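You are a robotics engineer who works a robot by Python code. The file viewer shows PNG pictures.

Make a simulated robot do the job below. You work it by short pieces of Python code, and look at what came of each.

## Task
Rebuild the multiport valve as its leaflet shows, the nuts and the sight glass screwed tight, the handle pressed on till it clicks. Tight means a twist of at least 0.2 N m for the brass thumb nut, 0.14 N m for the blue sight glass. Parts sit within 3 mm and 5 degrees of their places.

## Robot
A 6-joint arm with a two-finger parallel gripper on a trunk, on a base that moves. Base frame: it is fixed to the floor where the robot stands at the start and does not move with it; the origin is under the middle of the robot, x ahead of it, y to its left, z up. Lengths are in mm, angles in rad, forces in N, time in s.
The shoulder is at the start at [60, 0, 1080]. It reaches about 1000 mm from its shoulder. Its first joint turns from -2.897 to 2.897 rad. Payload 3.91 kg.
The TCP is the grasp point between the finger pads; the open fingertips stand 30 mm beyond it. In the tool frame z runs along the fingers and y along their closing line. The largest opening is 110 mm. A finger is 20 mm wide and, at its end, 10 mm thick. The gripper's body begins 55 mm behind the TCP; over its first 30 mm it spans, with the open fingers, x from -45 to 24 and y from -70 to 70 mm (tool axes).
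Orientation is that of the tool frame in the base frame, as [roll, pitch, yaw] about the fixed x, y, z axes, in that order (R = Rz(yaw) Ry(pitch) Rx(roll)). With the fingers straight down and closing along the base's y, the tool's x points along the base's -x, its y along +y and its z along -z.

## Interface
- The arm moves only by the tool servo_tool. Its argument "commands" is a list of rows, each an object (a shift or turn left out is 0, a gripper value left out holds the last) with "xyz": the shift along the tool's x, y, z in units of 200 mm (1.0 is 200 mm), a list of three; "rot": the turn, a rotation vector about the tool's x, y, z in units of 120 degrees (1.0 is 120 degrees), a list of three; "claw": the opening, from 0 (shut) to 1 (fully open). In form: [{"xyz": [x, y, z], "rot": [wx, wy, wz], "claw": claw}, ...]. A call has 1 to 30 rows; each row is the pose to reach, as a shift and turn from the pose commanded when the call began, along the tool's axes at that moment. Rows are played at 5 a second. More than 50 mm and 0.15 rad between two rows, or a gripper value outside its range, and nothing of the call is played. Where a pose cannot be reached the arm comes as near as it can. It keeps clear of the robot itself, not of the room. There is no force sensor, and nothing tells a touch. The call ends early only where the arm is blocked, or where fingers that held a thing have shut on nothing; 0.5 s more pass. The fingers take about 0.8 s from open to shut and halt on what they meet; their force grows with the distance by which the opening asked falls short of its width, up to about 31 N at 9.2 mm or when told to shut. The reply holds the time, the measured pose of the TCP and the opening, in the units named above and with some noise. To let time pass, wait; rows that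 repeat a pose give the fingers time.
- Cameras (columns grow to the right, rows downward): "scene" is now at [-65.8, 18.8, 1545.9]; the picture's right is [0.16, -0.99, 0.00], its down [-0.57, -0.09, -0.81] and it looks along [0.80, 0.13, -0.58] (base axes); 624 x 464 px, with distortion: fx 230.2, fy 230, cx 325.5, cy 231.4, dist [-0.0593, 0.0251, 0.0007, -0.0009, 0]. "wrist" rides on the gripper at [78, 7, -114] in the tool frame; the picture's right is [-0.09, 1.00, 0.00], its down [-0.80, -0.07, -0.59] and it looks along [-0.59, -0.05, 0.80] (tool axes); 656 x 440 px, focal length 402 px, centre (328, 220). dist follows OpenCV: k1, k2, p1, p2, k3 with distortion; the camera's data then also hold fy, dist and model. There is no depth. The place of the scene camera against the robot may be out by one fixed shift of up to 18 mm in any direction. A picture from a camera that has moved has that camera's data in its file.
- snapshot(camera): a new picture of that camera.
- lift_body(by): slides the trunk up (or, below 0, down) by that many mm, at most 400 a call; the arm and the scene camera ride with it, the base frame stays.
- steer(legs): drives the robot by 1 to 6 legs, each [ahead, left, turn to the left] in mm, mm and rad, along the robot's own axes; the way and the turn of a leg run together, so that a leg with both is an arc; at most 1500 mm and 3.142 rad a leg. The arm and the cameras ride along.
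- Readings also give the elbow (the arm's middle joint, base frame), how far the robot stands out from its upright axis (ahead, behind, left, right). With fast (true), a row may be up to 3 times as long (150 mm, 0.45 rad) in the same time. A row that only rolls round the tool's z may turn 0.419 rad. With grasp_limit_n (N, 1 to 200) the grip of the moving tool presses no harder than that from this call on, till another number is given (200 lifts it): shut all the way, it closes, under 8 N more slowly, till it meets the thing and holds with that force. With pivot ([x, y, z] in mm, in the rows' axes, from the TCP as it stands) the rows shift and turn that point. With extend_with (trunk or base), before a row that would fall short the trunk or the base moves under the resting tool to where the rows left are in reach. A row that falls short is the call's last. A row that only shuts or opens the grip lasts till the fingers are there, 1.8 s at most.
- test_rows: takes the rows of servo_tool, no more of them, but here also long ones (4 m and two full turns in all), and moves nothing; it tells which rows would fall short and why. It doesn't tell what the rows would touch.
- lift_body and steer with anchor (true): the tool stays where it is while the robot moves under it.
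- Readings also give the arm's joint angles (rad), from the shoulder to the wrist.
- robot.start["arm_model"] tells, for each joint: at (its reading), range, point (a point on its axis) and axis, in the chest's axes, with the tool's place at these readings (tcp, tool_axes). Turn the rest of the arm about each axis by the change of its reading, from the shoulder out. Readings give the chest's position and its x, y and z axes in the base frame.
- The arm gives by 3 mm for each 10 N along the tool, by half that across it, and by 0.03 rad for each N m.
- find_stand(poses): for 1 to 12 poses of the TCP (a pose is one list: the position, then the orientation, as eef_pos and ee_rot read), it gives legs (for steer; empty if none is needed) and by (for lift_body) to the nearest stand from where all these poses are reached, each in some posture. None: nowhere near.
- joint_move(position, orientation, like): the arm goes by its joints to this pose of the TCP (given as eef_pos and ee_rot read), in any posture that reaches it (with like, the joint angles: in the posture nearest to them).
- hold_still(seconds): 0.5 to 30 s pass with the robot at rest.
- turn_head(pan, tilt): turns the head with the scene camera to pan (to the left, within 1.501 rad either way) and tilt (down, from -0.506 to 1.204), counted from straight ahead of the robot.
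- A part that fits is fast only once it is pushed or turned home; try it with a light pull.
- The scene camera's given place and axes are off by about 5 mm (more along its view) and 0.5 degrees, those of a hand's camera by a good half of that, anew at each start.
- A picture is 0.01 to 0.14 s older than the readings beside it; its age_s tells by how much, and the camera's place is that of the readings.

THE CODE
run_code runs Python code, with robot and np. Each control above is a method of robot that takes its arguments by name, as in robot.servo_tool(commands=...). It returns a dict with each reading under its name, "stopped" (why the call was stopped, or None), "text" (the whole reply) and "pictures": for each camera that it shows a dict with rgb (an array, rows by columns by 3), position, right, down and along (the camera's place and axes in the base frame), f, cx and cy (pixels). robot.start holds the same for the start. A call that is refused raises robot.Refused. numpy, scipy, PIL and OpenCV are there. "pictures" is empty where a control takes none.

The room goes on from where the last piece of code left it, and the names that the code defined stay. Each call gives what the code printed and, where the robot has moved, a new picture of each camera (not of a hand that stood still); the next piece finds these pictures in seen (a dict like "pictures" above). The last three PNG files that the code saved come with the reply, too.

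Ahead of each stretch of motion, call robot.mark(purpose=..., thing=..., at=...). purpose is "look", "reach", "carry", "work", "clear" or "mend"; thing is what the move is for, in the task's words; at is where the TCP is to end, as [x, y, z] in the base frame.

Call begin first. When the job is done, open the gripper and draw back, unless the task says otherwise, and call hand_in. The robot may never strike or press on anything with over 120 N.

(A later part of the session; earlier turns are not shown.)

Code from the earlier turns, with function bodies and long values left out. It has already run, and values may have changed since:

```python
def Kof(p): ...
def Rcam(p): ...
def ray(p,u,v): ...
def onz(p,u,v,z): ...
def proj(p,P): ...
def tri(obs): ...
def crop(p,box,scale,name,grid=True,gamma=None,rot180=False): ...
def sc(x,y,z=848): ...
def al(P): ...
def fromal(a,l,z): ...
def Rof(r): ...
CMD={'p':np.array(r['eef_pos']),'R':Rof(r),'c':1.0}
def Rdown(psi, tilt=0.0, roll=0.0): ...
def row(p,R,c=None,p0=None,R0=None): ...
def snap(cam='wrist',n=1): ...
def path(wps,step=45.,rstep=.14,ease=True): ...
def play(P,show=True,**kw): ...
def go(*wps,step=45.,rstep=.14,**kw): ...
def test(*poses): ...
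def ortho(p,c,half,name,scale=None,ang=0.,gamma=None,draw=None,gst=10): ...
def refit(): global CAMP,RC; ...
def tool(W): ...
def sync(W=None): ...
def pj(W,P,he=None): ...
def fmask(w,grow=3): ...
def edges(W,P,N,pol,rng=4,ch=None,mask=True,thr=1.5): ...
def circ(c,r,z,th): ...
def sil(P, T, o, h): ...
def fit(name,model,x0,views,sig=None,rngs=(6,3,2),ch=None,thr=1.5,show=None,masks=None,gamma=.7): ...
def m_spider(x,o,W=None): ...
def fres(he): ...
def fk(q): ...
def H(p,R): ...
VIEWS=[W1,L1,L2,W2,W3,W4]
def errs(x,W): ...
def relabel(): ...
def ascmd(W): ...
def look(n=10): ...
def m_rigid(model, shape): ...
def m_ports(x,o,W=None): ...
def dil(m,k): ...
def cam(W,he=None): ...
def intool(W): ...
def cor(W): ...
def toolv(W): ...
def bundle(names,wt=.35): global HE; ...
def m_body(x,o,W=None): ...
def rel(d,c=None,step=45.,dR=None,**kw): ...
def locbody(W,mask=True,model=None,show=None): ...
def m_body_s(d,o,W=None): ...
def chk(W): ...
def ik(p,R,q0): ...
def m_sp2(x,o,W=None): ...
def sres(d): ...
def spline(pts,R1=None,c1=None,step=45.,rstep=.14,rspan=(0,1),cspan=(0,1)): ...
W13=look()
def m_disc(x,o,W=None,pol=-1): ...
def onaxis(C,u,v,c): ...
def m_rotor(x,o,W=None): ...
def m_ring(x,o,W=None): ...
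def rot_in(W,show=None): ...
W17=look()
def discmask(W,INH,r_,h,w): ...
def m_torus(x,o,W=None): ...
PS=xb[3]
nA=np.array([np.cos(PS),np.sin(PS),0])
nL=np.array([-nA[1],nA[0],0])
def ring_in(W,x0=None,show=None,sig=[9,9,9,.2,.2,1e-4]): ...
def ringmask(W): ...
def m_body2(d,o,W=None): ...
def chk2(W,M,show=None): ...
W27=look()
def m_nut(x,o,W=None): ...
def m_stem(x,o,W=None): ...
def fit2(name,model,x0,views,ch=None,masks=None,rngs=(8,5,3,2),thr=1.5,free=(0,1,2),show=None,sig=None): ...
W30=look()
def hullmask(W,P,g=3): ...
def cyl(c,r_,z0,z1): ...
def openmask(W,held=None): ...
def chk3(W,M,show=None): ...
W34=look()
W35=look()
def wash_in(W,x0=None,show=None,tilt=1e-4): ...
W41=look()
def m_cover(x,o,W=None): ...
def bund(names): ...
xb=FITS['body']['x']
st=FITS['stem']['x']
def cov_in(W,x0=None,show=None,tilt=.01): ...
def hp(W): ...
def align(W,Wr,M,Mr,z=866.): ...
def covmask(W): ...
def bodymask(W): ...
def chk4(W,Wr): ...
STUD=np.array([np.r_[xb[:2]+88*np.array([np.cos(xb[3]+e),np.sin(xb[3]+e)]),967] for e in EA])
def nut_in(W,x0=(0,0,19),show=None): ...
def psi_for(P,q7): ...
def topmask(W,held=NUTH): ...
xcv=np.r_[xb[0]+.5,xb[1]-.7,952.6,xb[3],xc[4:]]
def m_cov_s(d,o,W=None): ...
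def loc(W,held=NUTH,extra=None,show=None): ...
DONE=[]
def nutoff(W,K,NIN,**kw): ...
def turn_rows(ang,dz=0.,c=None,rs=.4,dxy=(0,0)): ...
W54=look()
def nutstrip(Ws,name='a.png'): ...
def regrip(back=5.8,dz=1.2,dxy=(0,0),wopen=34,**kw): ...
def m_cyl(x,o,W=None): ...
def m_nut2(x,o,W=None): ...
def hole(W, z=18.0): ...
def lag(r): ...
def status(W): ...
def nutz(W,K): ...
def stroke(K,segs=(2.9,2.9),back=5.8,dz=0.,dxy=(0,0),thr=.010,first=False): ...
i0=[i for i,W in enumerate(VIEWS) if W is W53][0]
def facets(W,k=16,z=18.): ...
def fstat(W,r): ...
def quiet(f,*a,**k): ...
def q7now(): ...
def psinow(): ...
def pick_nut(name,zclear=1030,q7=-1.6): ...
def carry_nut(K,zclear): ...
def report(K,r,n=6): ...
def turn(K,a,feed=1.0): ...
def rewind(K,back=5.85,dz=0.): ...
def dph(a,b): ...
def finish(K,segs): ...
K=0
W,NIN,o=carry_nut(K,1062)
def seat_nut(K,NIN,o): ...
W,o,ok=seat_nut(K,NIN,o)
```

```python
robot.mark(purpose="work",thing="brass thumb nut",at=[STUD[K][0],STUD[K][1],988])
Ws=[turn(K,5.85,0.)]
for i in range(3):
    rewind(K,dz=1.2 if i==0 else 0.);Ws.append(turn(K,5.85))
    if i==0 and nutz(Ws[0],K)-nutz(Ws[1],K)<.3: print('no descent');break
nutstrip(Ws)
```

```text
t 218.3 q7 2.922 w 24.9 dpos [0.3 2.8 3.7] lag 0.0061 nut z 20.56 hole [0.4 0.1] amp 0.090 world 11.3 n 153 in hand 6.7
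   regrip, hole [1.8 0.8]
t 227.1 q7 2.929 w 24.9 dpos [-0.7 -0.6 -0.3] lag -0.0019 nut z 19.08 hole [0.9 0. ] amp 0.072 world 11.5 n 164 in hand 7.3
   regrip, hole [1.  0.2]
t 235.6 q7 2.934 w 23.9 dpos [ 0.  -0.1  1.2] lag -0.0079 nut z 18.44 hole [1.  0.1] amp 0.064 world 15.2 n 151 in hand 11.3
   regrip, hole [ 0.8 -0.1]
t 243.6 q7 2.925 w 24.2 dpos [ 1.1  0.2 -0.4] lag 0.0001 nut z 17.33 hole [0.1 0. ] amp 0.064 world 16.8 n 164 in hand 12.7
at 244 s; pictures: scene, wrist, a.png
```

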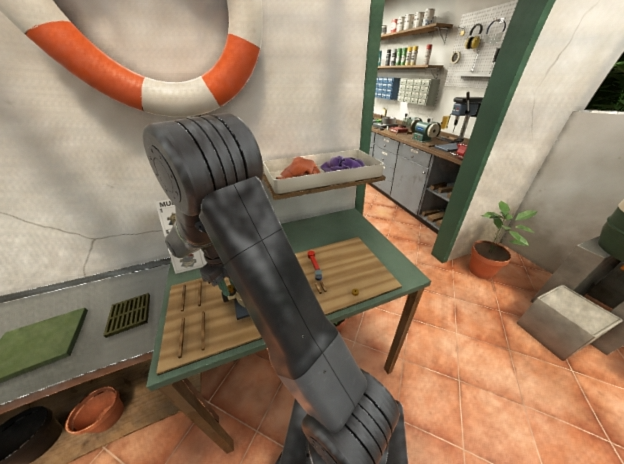

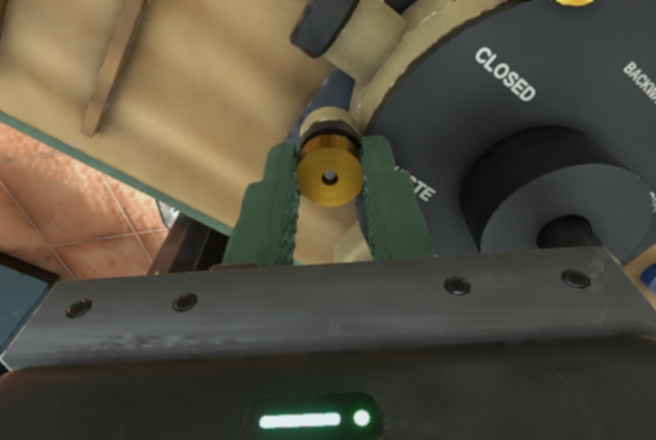

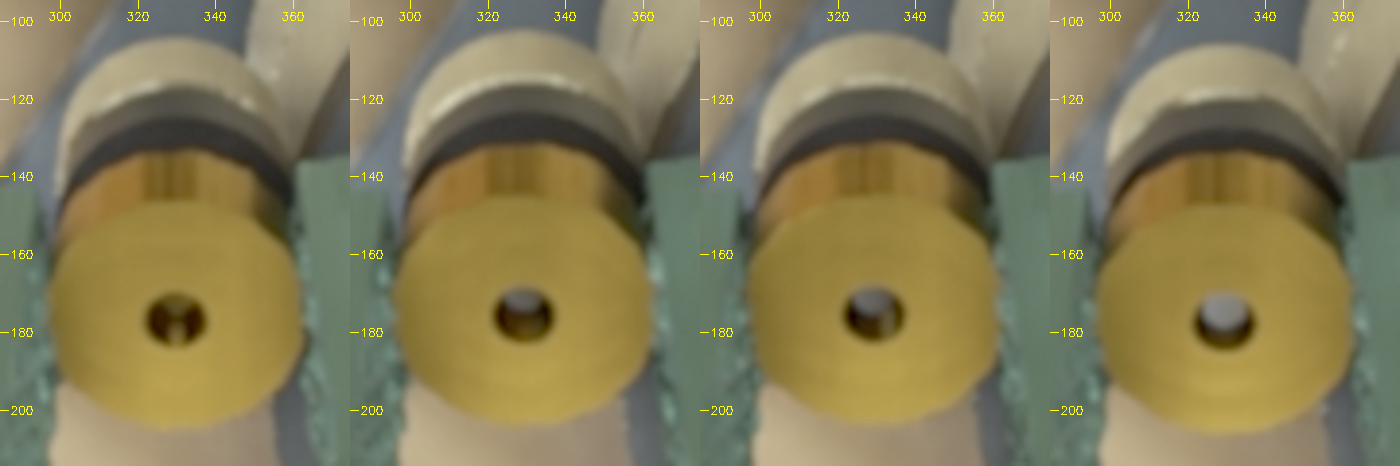

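```python
def finish(K,segs):
    prev=None;Ws=[]
    for a in segs:
        W=turn(K,a,.6 if prev is None else 0);Ws.append(W);f=facets(W)
        if prev is not None and abs(dph(f[1],prev[1]))<4.5 and min(f[0],prev[0])>.04: return True,Ws
        prev=f
    return False,Ws
rewind(K)
ok,Ws=finish(K,(3.2,.59,.59,.59,.59));print(ok);nutstrip(Ws)
```

```text
regrip, hole [-1.1  0.2]
t 250.7 q7 0.284 w 24.1 dpos [-0.2  1.3  2.4] lag -0.0018 nut z 17.26 hole [-0.5  0.1] amp 0.082 world 0.2 n 133 in hand 1.7
t 252.0 q7 0.867 w 24.3 dpos [-0.9  0.8  0.9] lag -0.0008 nut z 17.34 hole [-0.2  0.1] amp 0.029 world 21.4 n 128 in hand 11.6
t 252.8 q7 1.449 w 24.9 dpos [2.  0.8 1.1] lag 0.0031 nut z 17.92 hole [1.2 0. ] amp 0.059 world 21.7 n 180 in hand 0.8
t 253.6 q7 2.04 w 24.7 dpos [1.3 0.2 0.4] lag 0.0051 nut z 17.75 hole [1.3 0.2] amp 0.066 world 18.8 n 180 in hand 9.0
True
at 254 s; pictures: scene, wrist, a.png
```

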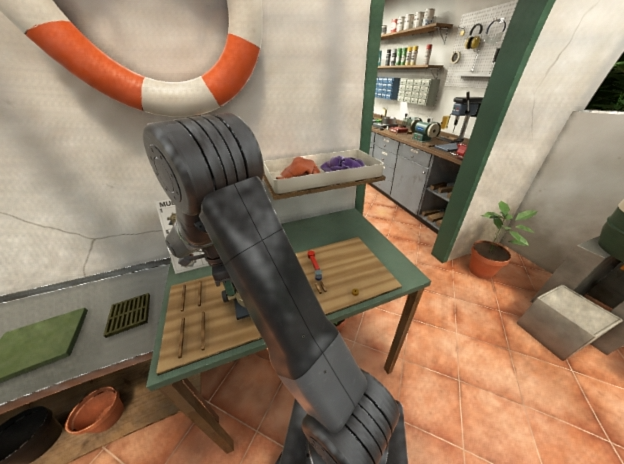

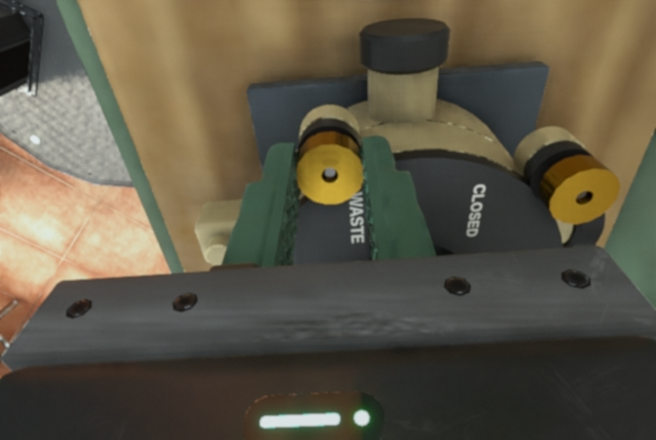

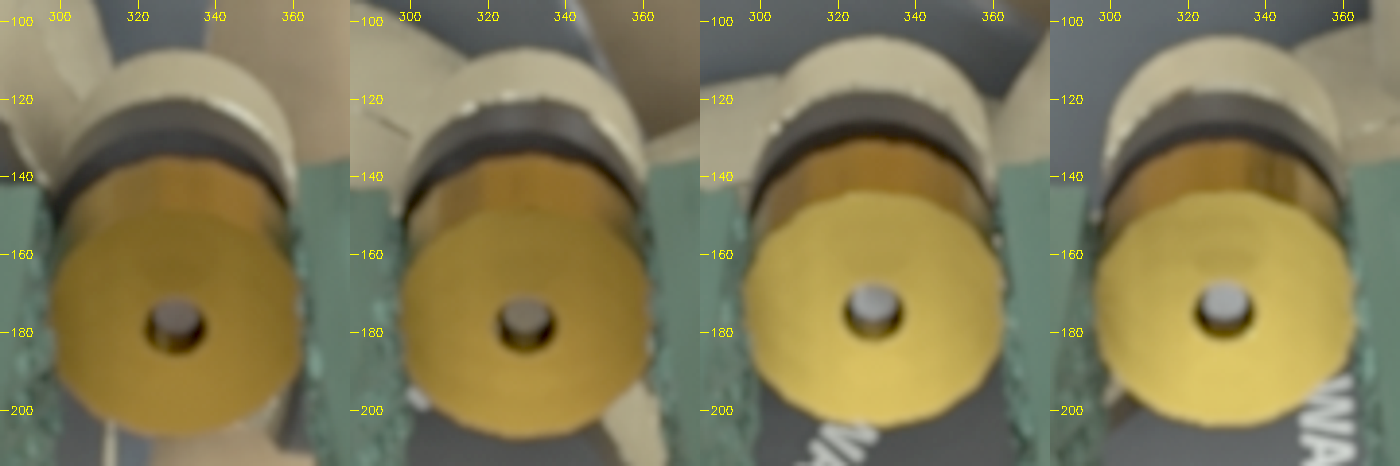

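```python
DONE.append(0)
pick_nut('n4',zclear=1058,q7=-.9);K=3
W,NIN,o=carry_nut(K,1028)
if np.hypot(*o[:2])<4.5 and o[2]>1.5: W,o,ok=seat_nut(K,NIN,o)
```

```text
t 258.8 pos [679.1, -101.1, 938.5] cmd [ 677.353 -103.629  935.   ] drot [ 0.004 -0.003 -0.002] w 35.5 q [-0.159, 0.681, 0.0, 1.733, 0.007, 0.723, -0.906]
tool [ 678.754 -101.994  938.468] -cmd [1.401 1.635 3.468] drot [ 0.006 -0.004 -0.   ]
tmp [ 677.83  -102.956  877.527   12.959    2.934] n [54] med 0.15 rms 0.22
tool [ 678.303 -100.659  896.249] -cmd [1.874 3.932 3.217] drot [ 0.006 -0.004 -0.002]
hole [ 2.93  -0.796 18.579]
t 260.7 pos [676.9, -102.7, 895.2] cmd [ 675.692 -106.867  893.032] drot [ 0.006 -0.001 -0.002] w 24.7 q [-0.157, 0.773, 0.0, 1.749, 0.009, 0.618, -0.911]
t 266.4 pos [710.2, 224.2, 1009.0] cmd [ 707.95   222.748 1008.   ] drot [ 0.001 -0.001 -0.003] w 24.7 q [-0.73, 0.785, 0.0, 1.243, 0.0, 1.11, -2.92]
tool [ 710.32   223.842 1010.795] -cmd [2.37  1.094 2.795] drot [ 0.001 -0.002 -0.001]
hole [-1.212  0.088 18.598]
loc [-0.327 -0.849  1.031 -0.001] n [51] med 0.29 rms 0.5
nut bottom - stud top [1.466 0.436 7.164] tilt [0.002 0.001]
t 267.4 pos [708.8, 223.7, 995.9] cmd [706.953 222.451 995.836] drot [ 0.001 -0.001 -0.003] w 24.7 q [-0.73, 0.799, 0.0, 1.258, 0.0, 1.08, -2.92]
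tool [707.964 223.199 997.073] -cmd [1.011 0.748 1.237] drot [ 0.001 -0.001 -0.002]
loc [-1.524 -1.005  0.813 -0.003] n [45] med 0.23 rms 0.45
nut bottom - stud top [ 0.3    0.092 -6.339] tilt [0.001 0.001]
t 267.9 pos [708.2, 224.6, 992.0] cmd [706.803 222.405 990.175] drot [-0.    -0.003 -0.003] w 24.7 q [-0.731, 0.806, 0.0, 1.264, -0.002, 1.07, -2.918]
tool [707.646 224.386 993.041] -cmd [0.843 1.98  2.866] drot [-0.001 -0.002 -0.001]
loc [-1.627  0.21   1.254 -0.002] n [42] med 0.23 rms 0.48
nut bottom - stud top [  0.104  -0.107 -10.812] tilt [ 0.002 -0.001]
nut z 20.663281161222358 hole [-1.287  0.061 18.599]
at 268 s; pictures: scene, wrist
```

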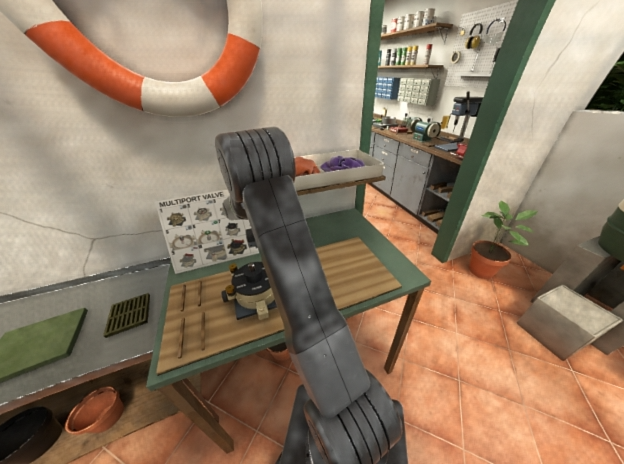

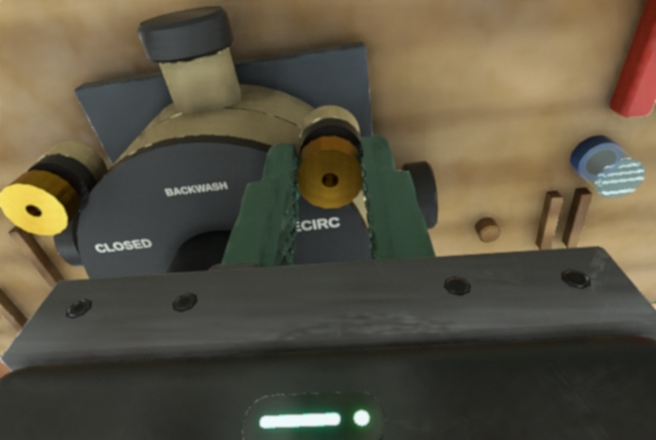

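```python
def turn_p(a,h,feed):
    p0,R0=CMD['p'],CMD['R'];h=np.array([h[0],h[1],0.])
    return play([(p+R0@h-R@h,R,c) for p,R,c in turn_rows(a,-a/(2*np.pi)*feed)],show=False)
robot.mark(purpose="work",thing="brass thumb nut",at=[STUD[K][0],STUD[K][1],988])
Ws=[report(K,turn_p(5.85,[-1.2,0],.8))]
h=CMD['R']@np.array([-1.2,0,0])
for i in range(3):
    if i==0:
        regrip(5.85,dz=1.2,dxy=h[:2],show=False);W=quiet(look,4);hh=hole(W);print(hh);assert np.hypot(*hh[:2])<4;go((None,None,0.),show=False)
    else: rewind(K)
    Ws.append(turn(K,5.85))
    if i==0 and nutz(Ws[0],K)-nutz(Ws[1],K)<.2: print('no descent');break
else:
    rewind(K);ok,W2_=finish(K,(3.2,.59,.59,.59,.59));print(ok);Ws+=W2_[-1:]
nutstrip(Ws)
```

```text
t 271.4 q7 2.937 w 24.5 dpos [1.3 0.8 1.8] lag -0.0063 nut z 19.86 hole [-1.1  0.2] amp 0.077 world 18.1 n 170 in hand 9.6
[ 0.483 -0.833 17.998]
t 279.5 q7 2.932 w 25.0 dpos [1.9 0.3 0.5] lag -0.0022 nut z 18.93 hole [0.9 0.1] amp 0.069 world 21.4 n 163 in hand 12.8
   regrip, hole [ 1.1 -0.3]
t 287.8 q7 2.937 w 24.1 dpos [1.2 1.4 1.3] lag -0.0072 nut z 18.04 hole [0.4 0.2] amp 0.064 world 20.8 n 161 in hand 12.6
   regrip, hole [1.1 0.8]
t 296.2 q7 2.934 w 24.1 dpos [2.5 1.2 1. ] lag -0.0042 nut z 17.03 hole [0.2 0.1] amp 0.092 world 4.1 n 158 in hand 18.2
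   regrip, hole [ 0.9 -0.5]
t 303.0 q7 0.276 w 24.5 dpos [2.  1.7 0.1] lag 0.0070 nut z 17.05 hole [-1.3  0.1] amp 0.080 world 4.1 n 127 in hand 0.8
t 303.8 q7 0.864 w 24.3 dpos [0.6 2.4 1.7] lag 0.0028 nut z 17.00 hole [-1.9  0.2] amp 0.052 world 6.6 n 173 in hand 14.6
True
at 304 s; pictures: scene, wrist, a.png
```

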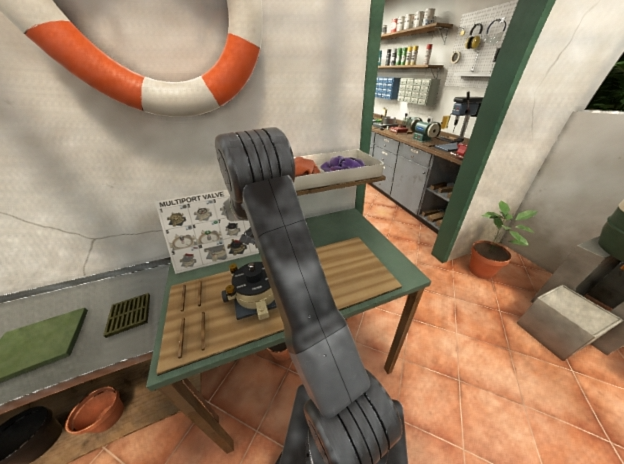

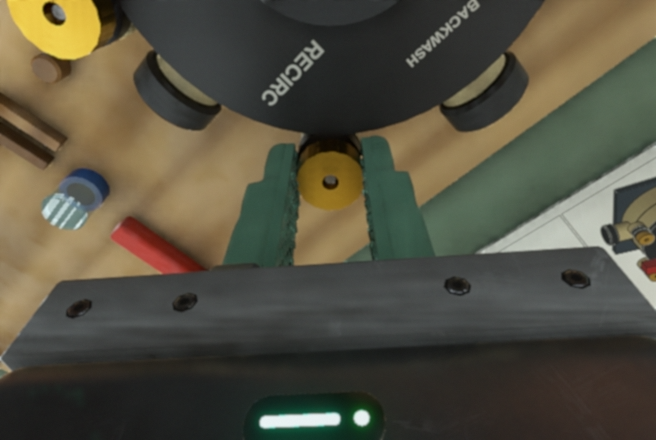

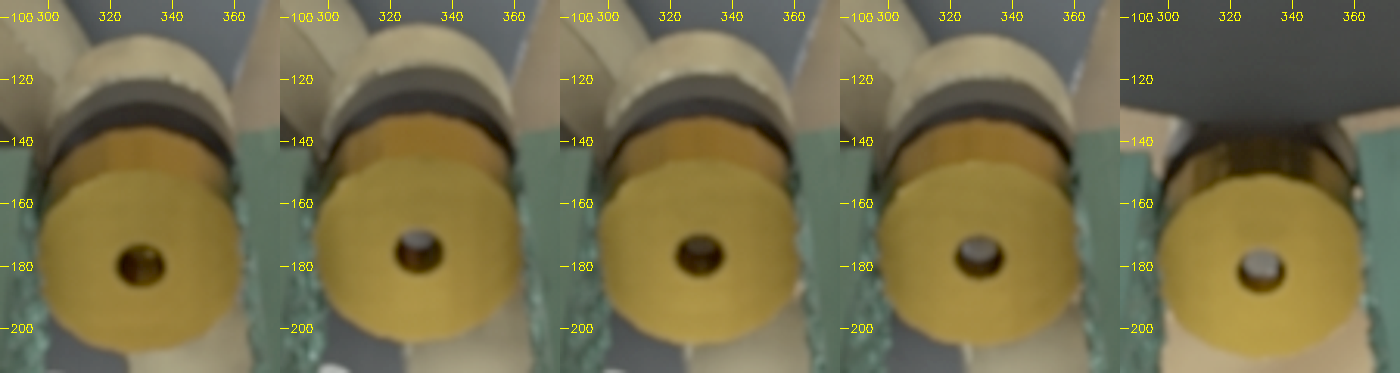

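```python
DONE.append(3)
RED=[1,-1,0]
def m_handle0(s,o,W=None):
    # own frame: hub's top centre at the origin, lever along +x
    rh,hh,L,w,zt,zb,rho=s;Ps=[];Ts=[]
    th=np.radians(np.arange(60,301,8.));P,T=circ((0,0),rh,0,th);P=sil(P,T,o,hh);Ps.append(P);Ts.append(T)
    for x in np.linspace(32,L-12,14):
        for sg in(-1,1):
            t=np.array([-sg,0,0.]);best=None
            for y in(-1,1):
                for z in(-zt-rho,-zb+rho):
                    c=np.array([x,y*(w/2-rho),z]);v=c-o;v/=np.linalg.norm(v);n=np.cross(v,t);n/=np.linalg.norm(n);v0=np.array([x,0,-(zt+zb)/2])-o;n0=np.cross(v0,t)
                    if best is None or c@n0>best[0]: best=(c@n0,c+rho*n)
            Ps.append(best[1][None]);Ts.append(t[None])
    for y in np.linspace(-4,4,5):
        t=np.array([0,1.,0]);z=-zb+rho if o[0]>L else -zt-rho;c=np.array([L-rho,y,z]);v=c-o;n=np.cross(v,t);n/=np.linalg.norm(n);Ps.append((c+rho*n)[None]);Ts.append(t[None])
    return np.vstack(Ps),np.vstack(Ts),1
def m_handle(x,o,W=None): return m_rigid(m_handle0,x[6:])(x[:6],o,W)
x0=np.r_[856.3,96.8,880.5,0,0,PS+np.pi,16,18,101,18,3,15,2.5]
GCH=[0,1,0]
HV=[W13,W17,W30,W34,W35,W41,W54]
xh=fit2('handle',m_handle,x0,HV,ch=GCH,rngs=(6,4,3),free=(0,1,2),sig=[9,9,9,.2,.2,.2,2,3,5,2,3,3,.5])
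def fit3(name,model,x0,views,sg,**k):
    pass
xh=fit('handle',m_handle,xh,HV,ch=GCH,rngs=(4,3,3),sig=[9,9,9,.2,.2,.2,2,3,5,2,3,3,.5])
xh=fit('handle',m_handle,xh,[W13,W34,W41],ch=GCH,rngs=(3,2),sig=[9,9,9,.2,.2,.2,2,3,5,2,3,3,.5],show='a.png')
print('tilt about l, a',xh[3:5]@nL[:2],xh[3:5]@nA[:2],'yaw',xh[5]-np.pi-PS)
crop(W41,(530,0,656,220),4.5,'b.png',gamma=.7);
```

```text
handle [857.193  96.49  880.112  -0.008   0.018   3.617  15.533  21.234  99.496  15.936   3.549  22.425   3.281] [64, 61, 64, 34, 7, 49, 45] rms 0.7
handle [857.073  96.586 880.09   -0.016  -0.001   3.617  15.487  21.319  99.544  16.119   5.307  19.519   0.245] n [64, 63, 64, 49, 35, 51, 46] med 0.18 rms 0.42
handle [857.095  96.737 880.003  -0.016  -0.      3.619  15.456  21.589 100.062  16.025   5.241  19.637   0.255] n [64, 49, 51] med 0.17 rms 0.37
tilt about l, a 0.008226057814835245 -0.014156658809578978 yaw -0.07417568903760519
at 304 s; pictures: a.png, b.png
```

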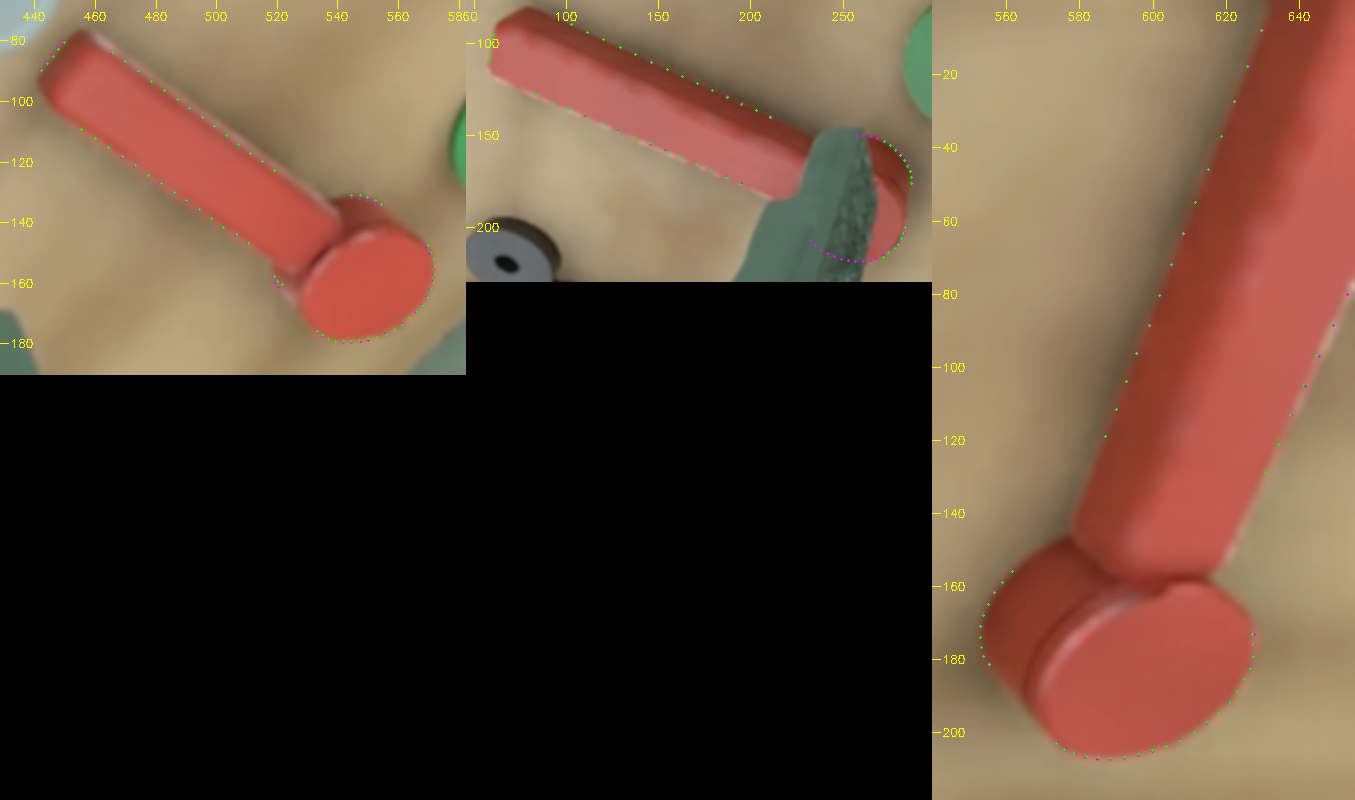

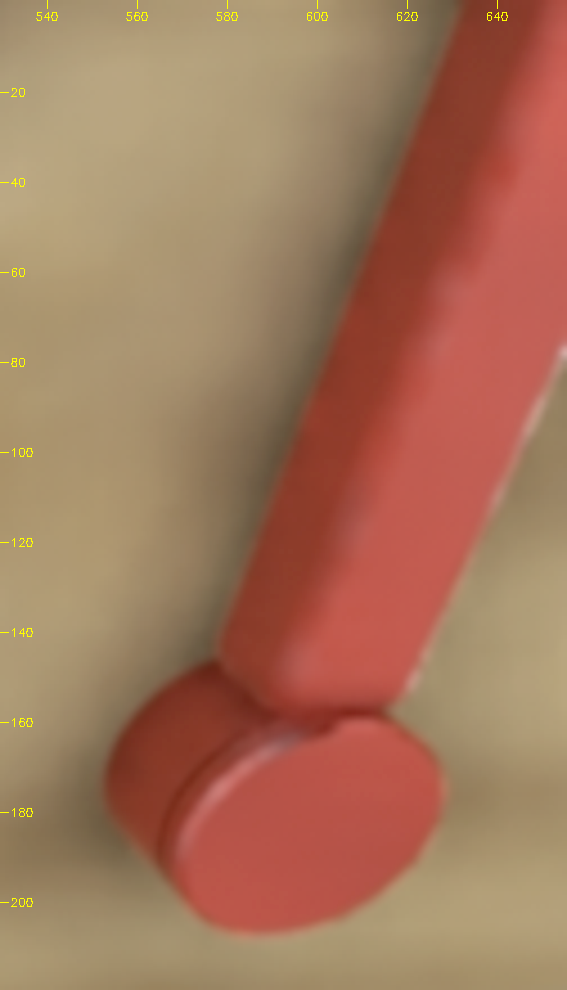

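```python
p=CMD['p']
robot.mark(purpose="clear",thing="brass thumb nut",at=[p[0],p[1],1020])
go((None,None,38/110),show=False)
robot.mark(purpose="reach",thing="handle",at=[xh[0],xh[1],895])
t=np.r_[xh[:2]-[.8,1.8],0];d=t-p;d[2]=0;d/=np.linalg.norm(d)
play(spline([[p[0],p[1],1024],np.r_[(p+d*75)[:2],1016],t+[0,0,940]],Rdown(xh[5]-np.pi),44/110,rspan=(.15,1)))
WH1=look()
x=fit('tmp',m_handle,xh,[WH1],ch=GCH,rngs=(8,5,3,2),sig=[9,9,.5,.01,.01,.2]+[.1]*7,show='a.png');print(toolv(WH1)[0])
```

```text
t 306.4 pos [858.8, 98.3, 940.4] cmd [856.295  94.937 940.   ] drot [ 0.004 -0.     0.004] w 42.4 q [-0.421, 1.026, 0.0, 0.983, 0.003, 1.129, -0.068]
tool [857.675  98.377 942.153] -cmd [1.38  3.44  2.153] drot [0.004 0.001 0.004]
tmp [856.317  98.466 880.954  -0.015   0.009   3.615  15.785  21.588 100.062  16.913   5.234  19.634   0.25 ] n [40] med 0.17 rms 0.32
[857.675  98.377 942.153]
at 306 s; pictures: scene, wrist, a.png
```

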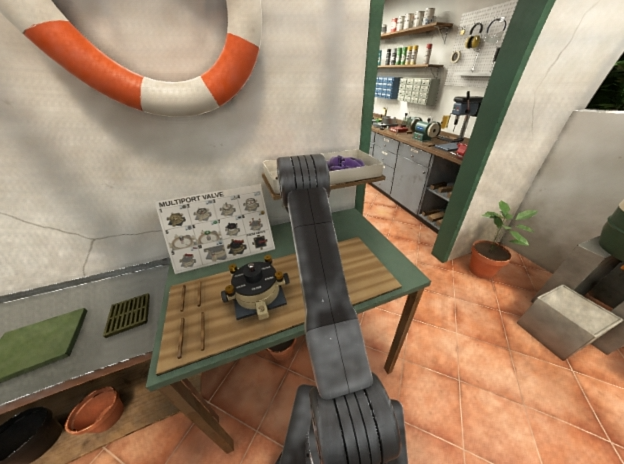

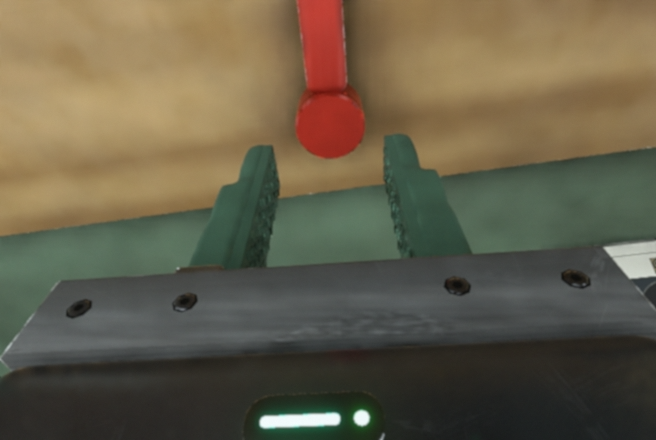

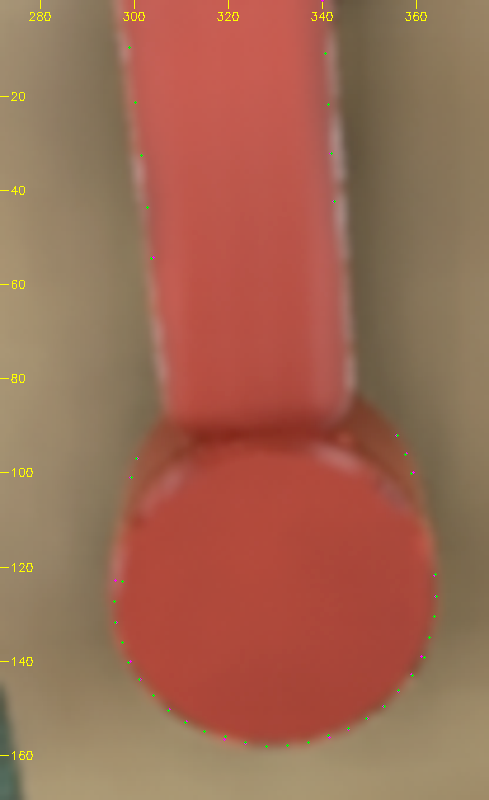

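```python
dd=np.r_[x[:2],896]-toolv(WH1)[0];p=CMD['p']
go((p+dd*[.8,.8,.6],None,None),(p+dd*[.8,.8,1],None,None))
WH2=look()
def m_handleR(x,o,W=None):
    P,T,_=m_handle(x,o,W);return P,T,-1
SH=np.array([16,20,100,18,4.5,19,2.])
def han_in(W,x0=(0,0,15),show=None):
    p,R=toolv(W);x=fit('tmp',m_handleR,np.r_[p+R@np.array(x0,float),0,0,np.arctan2(R[1,0],R[0,0]),SH],[W],ch=RED,rngs=(8,5,3,2),sig=[9,9,.3,.003,.003,.2,.2,.1,.1,.5,.1,.1,.1],show=show)
    print('hub top in tool',R.T@(x[:3]-p),'yaw in tool',x[5]-np.arctan2(R[1,0],R[0,0]));return R.T@(x[:3]-p),x[5]-np.arctan2(R[1,0],R[0,0])
HIN,hy=han_in(WH2,(0,0,toolv(WH2)[0][2]-881))
assert np.hypot(*HIN[:2])<3.5
p=CMD['p']+CMD['R']@np.array([HIN[0]*.7,HIN[1]*.6,0])
r=go((p,None,36/110),(None,None,0.));assert 29<r['gripper_width']<34
robot.mark(purpose="carry",thing="handle",at=[xb[0],xb[1],1030])
t=np.r_[xb[:2]-[1,1.5],0];d=t-p;d[2]=0;d/=np.linalg.norm(d)
play(spline([p+[0,0,75],t-d*130+[0,0,1050],t+[0,0,1088]],Rdown(PS+np.pi/2-hy),rspan=(.15,1)))
WH3=look();HIN,hy=han_in(WH3,(0,0,HIN[2]),'a.png')
```

```text
t 307.3 pos [855.0, 96.4, 894.2] cmd [855.209  95.008 893.847] drot [ 0.002 -0.001  0.001] w 42.4 q [-0.422, 1.087, 0.0, 1.009, 0.002, 1.042, -0.063]
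tool [855.847  98.474 894.761] -cmd [0.638 3.466 0.914] drot [ 0.002 -0.001  0.001]
tmp [856.382  98.924 880.997   0.008   0.001  -2.667  15.85   20.028 100.     17.774   4.505  19.      2.005] n [44] med 0.29 rms 0.46
hub top in tool [-0.658  0.138 13.765] yaw in tool -0.0038719037557402025
t 308.5 pos [855.2, 96.6, 893.9] cmd [855.58   95.294 893.847] drot [0.001 0.001 0.001] w 31.3 q [-0.422, 1.089, 0.0, 1.005, 0.002, 1.045, -0.063]
t 311.9 pos [624.1, 243.7, 1088.2] cmd [ 621.665  242.725 1088.   ] drot [ 0.004 -0.001  0.001] w 31.3 q [-0.866, 0.581, 0.0, 1.347, 0.002, 1.208, -1.271]
tool [ 625.252  243.487 1089.007] -cmd [3.587 0.762 1.007] drot [ 0.004 -0.001  0.004]
tmp [ 624.653  244.185 1075.279    0.      -0.001   -1.013   16.132   19.998  100.      18.196    4.496   19.       1.996] n [30] med 0.13 rms 0.24
hub top in tool [-0.864  0.179 13.73 ] yaw in tool -0.0011959296141841325
at 312 s; pictures: scene, wrist, a.png
```

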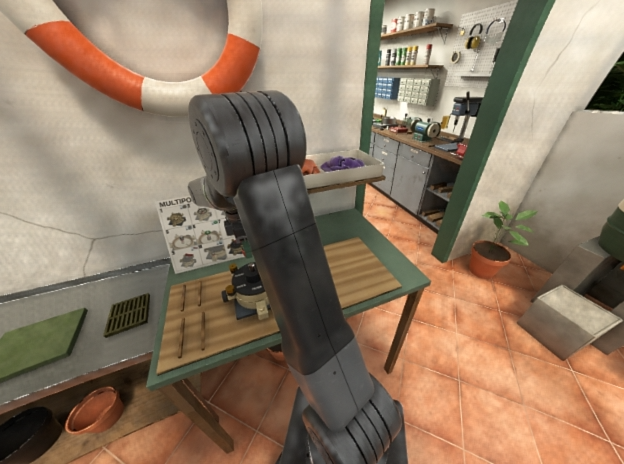

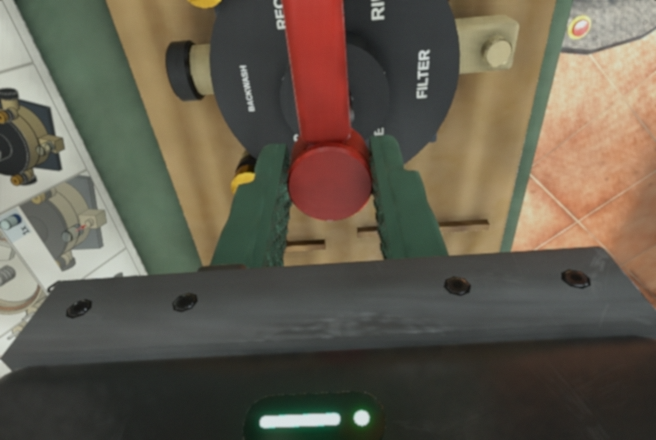

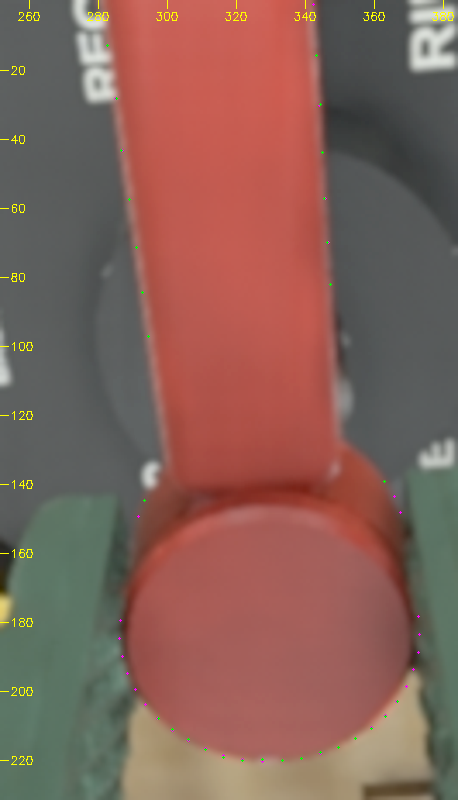

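```python
rs_=[]
for W in VIEWS[i0-2:]:
    u,v=pj(W,st[:3])[0]
    if 35<u<620 and 30<v<225 and not (230<u<430 and v>100):
        d=quiet(loc,W);x=quiet(fit,'tmp',m_stem,np.r_[xcv[:2]+d[:2],st[2]+d[2],st[3]],[W],sig=[9,9,.01,.05],rngs=(6,3,2),thr=.7);rs_.append(x[:2]-xcv[:2]-d[:2])
print(np.array(rs_).T);so=np.median(rs_,0);print(so)
STEM=np.r_[xcv[:2]+so,st[2]]
HH=np.vstack([cyl([-.8,0],16.5,13,34),[[100,y,z] for y in(-10,10) for z in(18,34)]])
def hanoff(W,show=None):
    d=loc(W,HH,show=show);p,R=toolv(W);o=p+R@(HIN+[0,0,19.8])-STEM-d[:3];print('hub bottom - stem top',o,'yaw',np.arctan2(R[1,0],R[0,0])+hy-(PS-np.pi/2)-d[3],'tilt',R[:2,2]);return o
o=hanoff(WH3)
p=CMD['p'];dd=np.array([-o[0]*.75,-o[1]*.75,3.5-o[2]])
go((p+dd*[1,1,.6],None,None),(p+dd,None,None))
WH4=look();o=hanoff(WH4,'a.png')
```

```text
[[-0.488 -0.626 -0.591 -0.614]
 [-0.371 -0.323 -0.316 -0.142]]
[-0.603 -0.32 ]
loc [-0.373 -0.281  1.458  0.   ] n [49] med 0.11 rms 0.15
hub bottom - stem top [ 2.48   1.349 44.09 ] yaw 0.005797169246044887 tilt [0.001 0.004]
t 312.7 pos [621.7, 243.1, 1049.0] cmd [ 619.806  241.714 1047.41 ] drot [ 0.004 -0.001 -0.001] w 31.3 q [-0.867, 0.623, 0.0, 1.407, 0.003, 1.107, -1.267]
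tool [ 622.108  242.813 1048.638] -cmd [2.302 1.1   1.228] drot [ 0.005 -0.001  0.005]
loc [-0.317  0.247  0.868  0.   ] n [49] med 0.08 rms 0.17
hub bottom - stem top [-0.713  0.165  4.311] yaw 0.0072572145472392735 tilt [0.001 0.005]
at 313 s; pictures: scene, wrist, a.png
```

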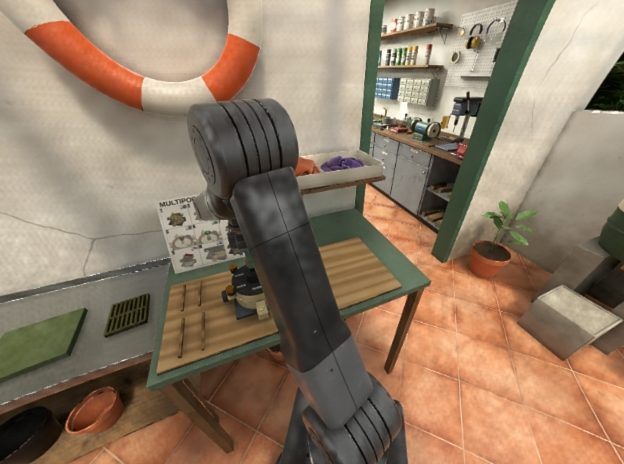

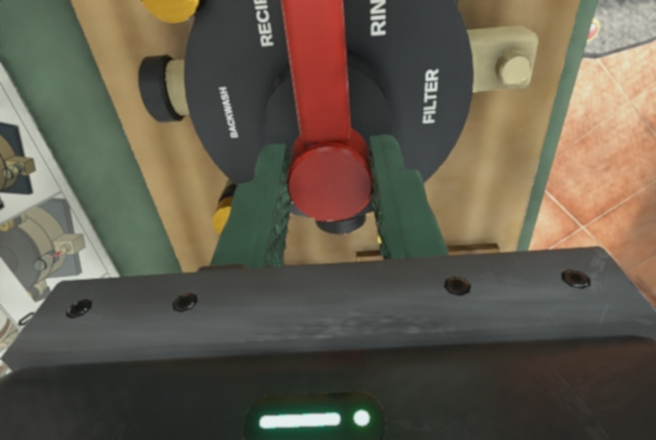

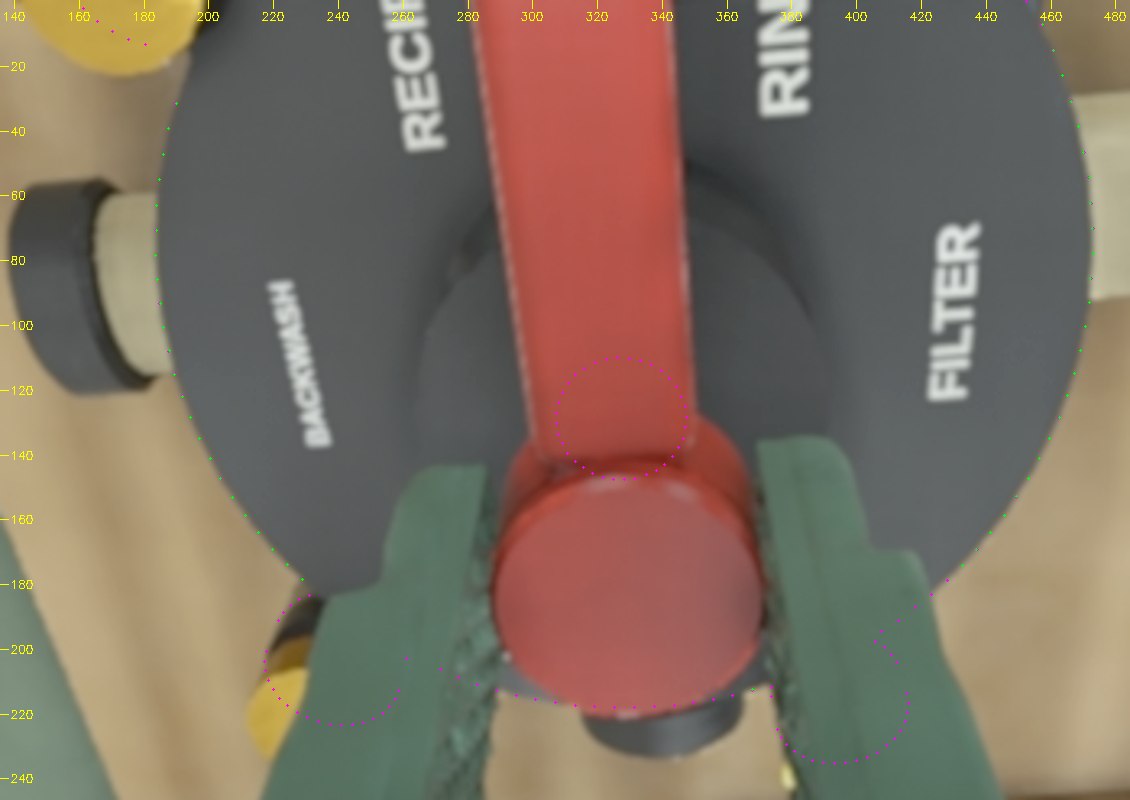

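```python
robot.mark(purpose="work",thing="handle",at=[STEM[0],STEM[1],1027])
def hstep(d,step=4,**k):
    rel(d,step=step,show=False,**k);W=look(6);h,_=quiet(han_in,W,(-.8,0,13.73));o=hanoff(W);print('   hub in tool',h,'w',W['w']);return W,o
W,o=hstep([.45,-.1,-10.5])
if o[2]<-4:
    W,o=hstep([-o[0]*.4,-o[1]*.4,-7])
```

```text
tool [ 622.115  242.09  1037.206] -cmd [1.859 0.477 0.297] drot [ 0.008 -0.002  0.003]
loc [-0.348  0.139  0.122  0.002] n [54] med 0.08 rms 0.15
hub bottom - stem top [-0.637 -0.353 -6.373] yaw 0.004252534994185545 tilt [0.002 0.008]
   hub in tool [-1.01   0.178 13.671] w 31.3
tool [ 621.696  242.54  1031.608] -cmd [1.185 0.785 1.699] drot [ 0.005 -0.002  0.001]
loc [-0.817  0.214  1.782 -0.   ] n [54] med 0.08 rms 0.15
hub bottom - stem top [ -0.601  -0.073 -13.633] yaw 0.003891511561427259 tilt [0.002 0.005]
   hub in tool [-0.95   0.188 13.664] w 31.3
at 314 s; pictures: scene, wrist
```

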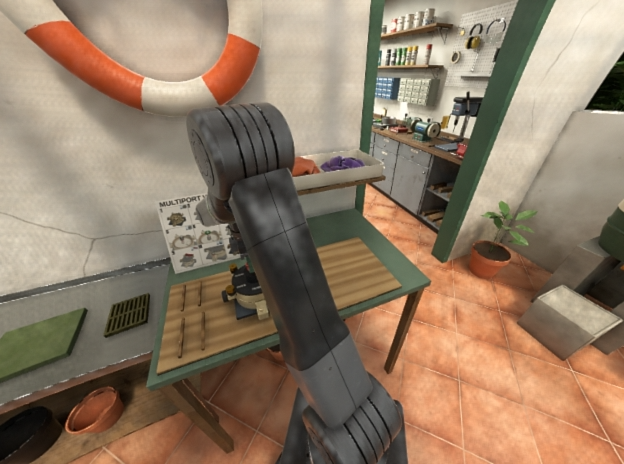

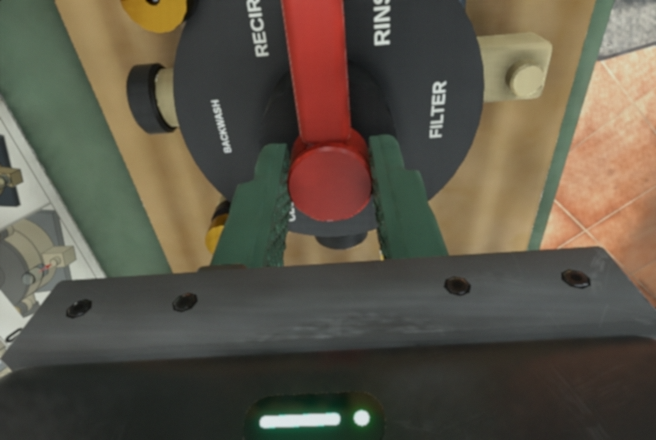

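```python
W,o=hstep([.1,0,-6],step=2)
W,o=hstep([0,0,-4.5],step=2)
```

```text
tool [ 621.085  243.315 1029.062] -cmd [0.474 1.56  5.153] drot [0.002 0.    0.001]
loc [-1.641  0.52   2.058  0.   ] n [55] med 0.08 rms 0.17
hub bottom - stem top [ -0.458   0.3   -16.456] yaw 0.0037316920261554866 tilt [-0.     0.002]
   hub in tool [-0.922  0.217 13.659] w 31.3
tool [ 621.121  243.402 1029.04 ] -cmd [0.51  1.647 9.63 ] drot [ 0.001 -0.001  0.001]
loc [-1.555  0.518  2.068  0.   ] n [54] med 0.09 rms 0.26
hub bottom - stem top [ -0.478   0.354 -16.489] yaw 0.003390860483874383 tilt [0.001 0.001]
   hub in tool [-0.946  0.24  13.66 ] w 31.3
at 316 s; pictures: scene, wrist
```

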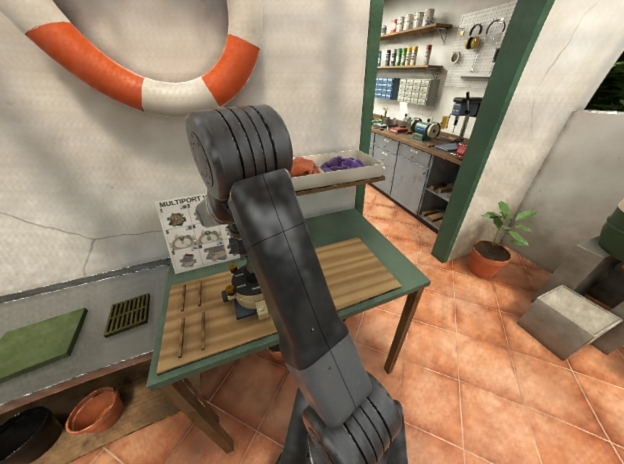

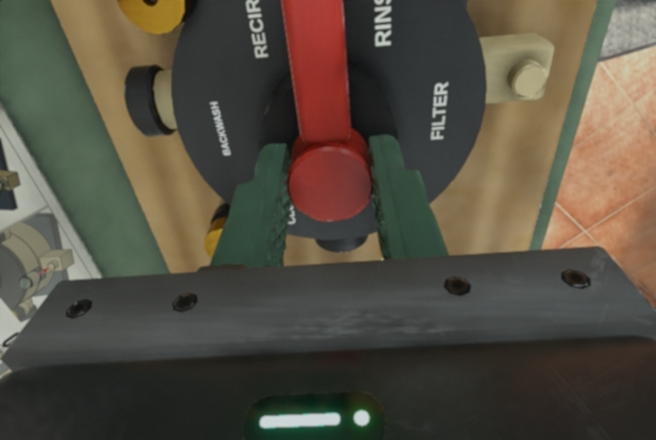

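```python
W,o=hstep([0,0,-4],step=2)
zc=CMD['p'][2]
W,o=hstep([0,0,1034-zc],step=4)
```

```text
tool [ 621.545  243.556 1027.641] -cmd [ 0.934  1.801 12.231] drot [ 0.002 -0.004  0.001]
loc [-1.106  0.596  0.757  0.   ] n [54] med 0.1 rms 0.15
hub bottom - stem top [ -0.383   0.446 -16.579] yaw 0.003247804760595789 tilt [0.004 0.002]
   hub in tool [-0.977  0.178 13.655] w 31.3
tool [ 622.322  244.549 1036.168] -cmd [1.711 2.794 2.168] drot [ 0.001 -0.     0.   ]
loc [-0.084  1.453  1.532  0.   ] n [52] med 0.09 rms 0.16
hub bottom - stem top [-0.76   0.578 -8.825] yaw 0.00277574957965223 tilt [0.    0.001]
   hub in tool [-1.118  0.168 13.66 ] w 31.3
at 318 s; pictures: scene, wrist
```

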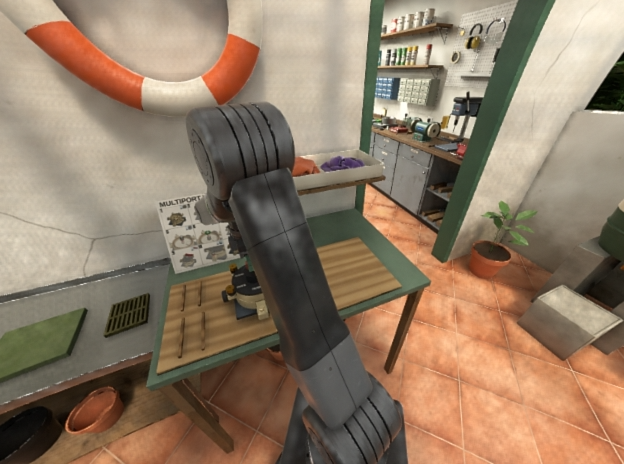

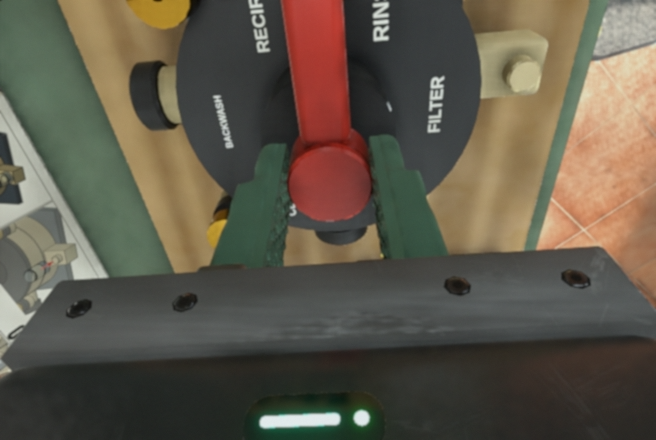

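```python
print('pad corners',tri([(cor(W27),141,110),(cor(W30),381,81)]),tri([(cor(W27),160,163),(cor(W30),380,121)]),tri([(cor(W27),92,94),(cor(W30),348,64)]))
W,o=hstep([0,0,3],step=2)
```

```text
pad corners (array([623.301, 214.07 , 940.388]), [1.02, 1.02]) (array([647.465, 227.805, 939.655]), [0.2, 0.2]) (array([624.247, 191.504, 940.701]), [0.12, 0.12])
tool [ 621.626  243.344 1037.704] -cmd [1.015 1.589 0.704] drot [0.001 0.002 0.   ]
loc [-1.079  0.409  0.511  0.   ] n [54] med 0.1 rms 0.15
hub bottom - stem top [-0.546  0.389 -6.267] yaw 0.0027837748386391153 tilt [-0.002  0.001]
   hub in tool [-1.121  0.248 13.661] w 31.3
at 319 s; pictures: scene, wrist
```

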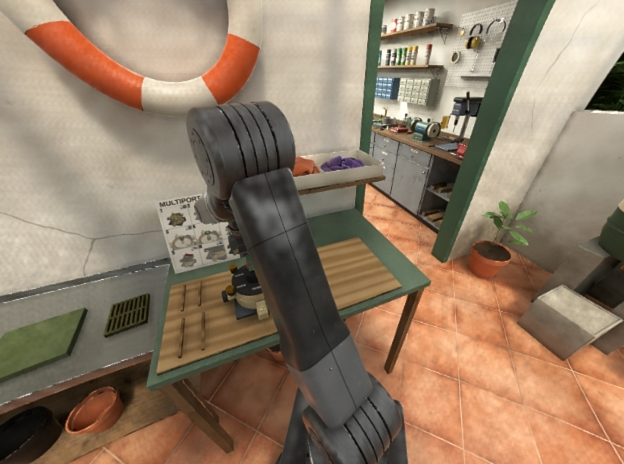

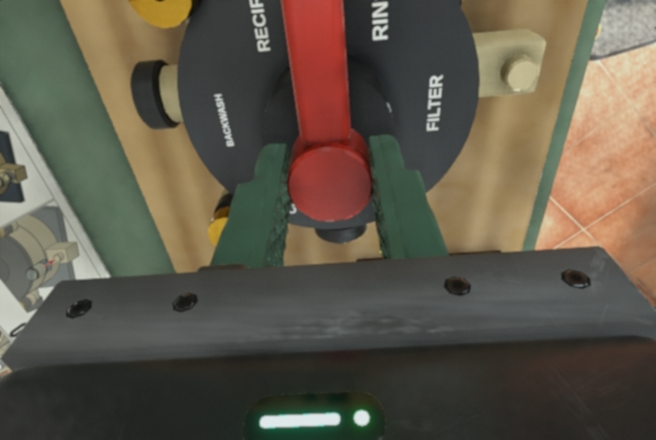

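```python
robot.mark(purpose="work",thing="handle",at=[STEM[0],STEM[1],1027])
def hs(d,step=4):
    r=rel(d,step=step,show=False);W=quiet(look,6);h,_=quiet(han_in,W,(-.8,0,13.73));dd=quiet(loc,W,HH);o=quiet(hanoff,W);z=toolv(W)[0][2]-dd[2]
    print('cmd %.1f z %.2f lag %.2f'%(CMD['p'][2],z,z-CMD['p'][2]),'off',o.round(2),'hub',h.round(2),'w',W['w'],'tilt',toolv(W)[1][:2,2].round(4));return W,z-CMD['p'][2],o
W,lg,o=hs([.3,-.2,12],6)
W,lg,o=hs([-o[0]*.6,-o[1]*.6,-9],5)
W,lg,o=hs([-o[0]*.4,-o[1]*.4,1030-CMD['p'][2]],4)
for i in range(4): W,lg,o=hs([0,0,-1.6])
```

```text
cmd 1049.0 z 1048.31 lag -0.69 off [-0.05  0.51  4.85] hub [-1.15  0.25 13.67] w 31.3 tilt [-0.002 -0.   ]
cmd 1040.0 z 1039.24 lag -0.76 off [-0.44  1.   -4.23] hub [-1.08  0.26 13.66] w 31.3 tilt [-0.001 -0.001]
cmd 1030.0 z 1028.43 lag -1.57 off [  0.16   0.39 -15.03] hub [-1.05  0.27 13.66] w 31.3 tilt [-0.003  0.001]
cmd 1028.4 z 1028.00 lag -0.40 off [  0.07   0.39 -15.46] hub [-1.02  0.25 13.66] w 31.3 tilt [-0.001  0.001]
cmd 1026.8 z 1027.80 lag 1.00 off [  0.08   0.32 -15.66] hub [-1.03  0.22 13.65] w 31.3 tilt [0.001 0.001]
cmd 1025.2 z 1026.88 lag 1.68 off [ -0.59   0.47 -16.58] hub [-0.99  0.22 13.65] w 31.3 tilt [0.003 0.   ]
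cmd 1023.6 z 1026.88 lag 3.28 off [ -0.58   0.46 -16.58] hub [-0.96  0.17 13.65] w 31.3 tilt [0.003 0.   ]
at 323 s; pictures: scene, wrist
```

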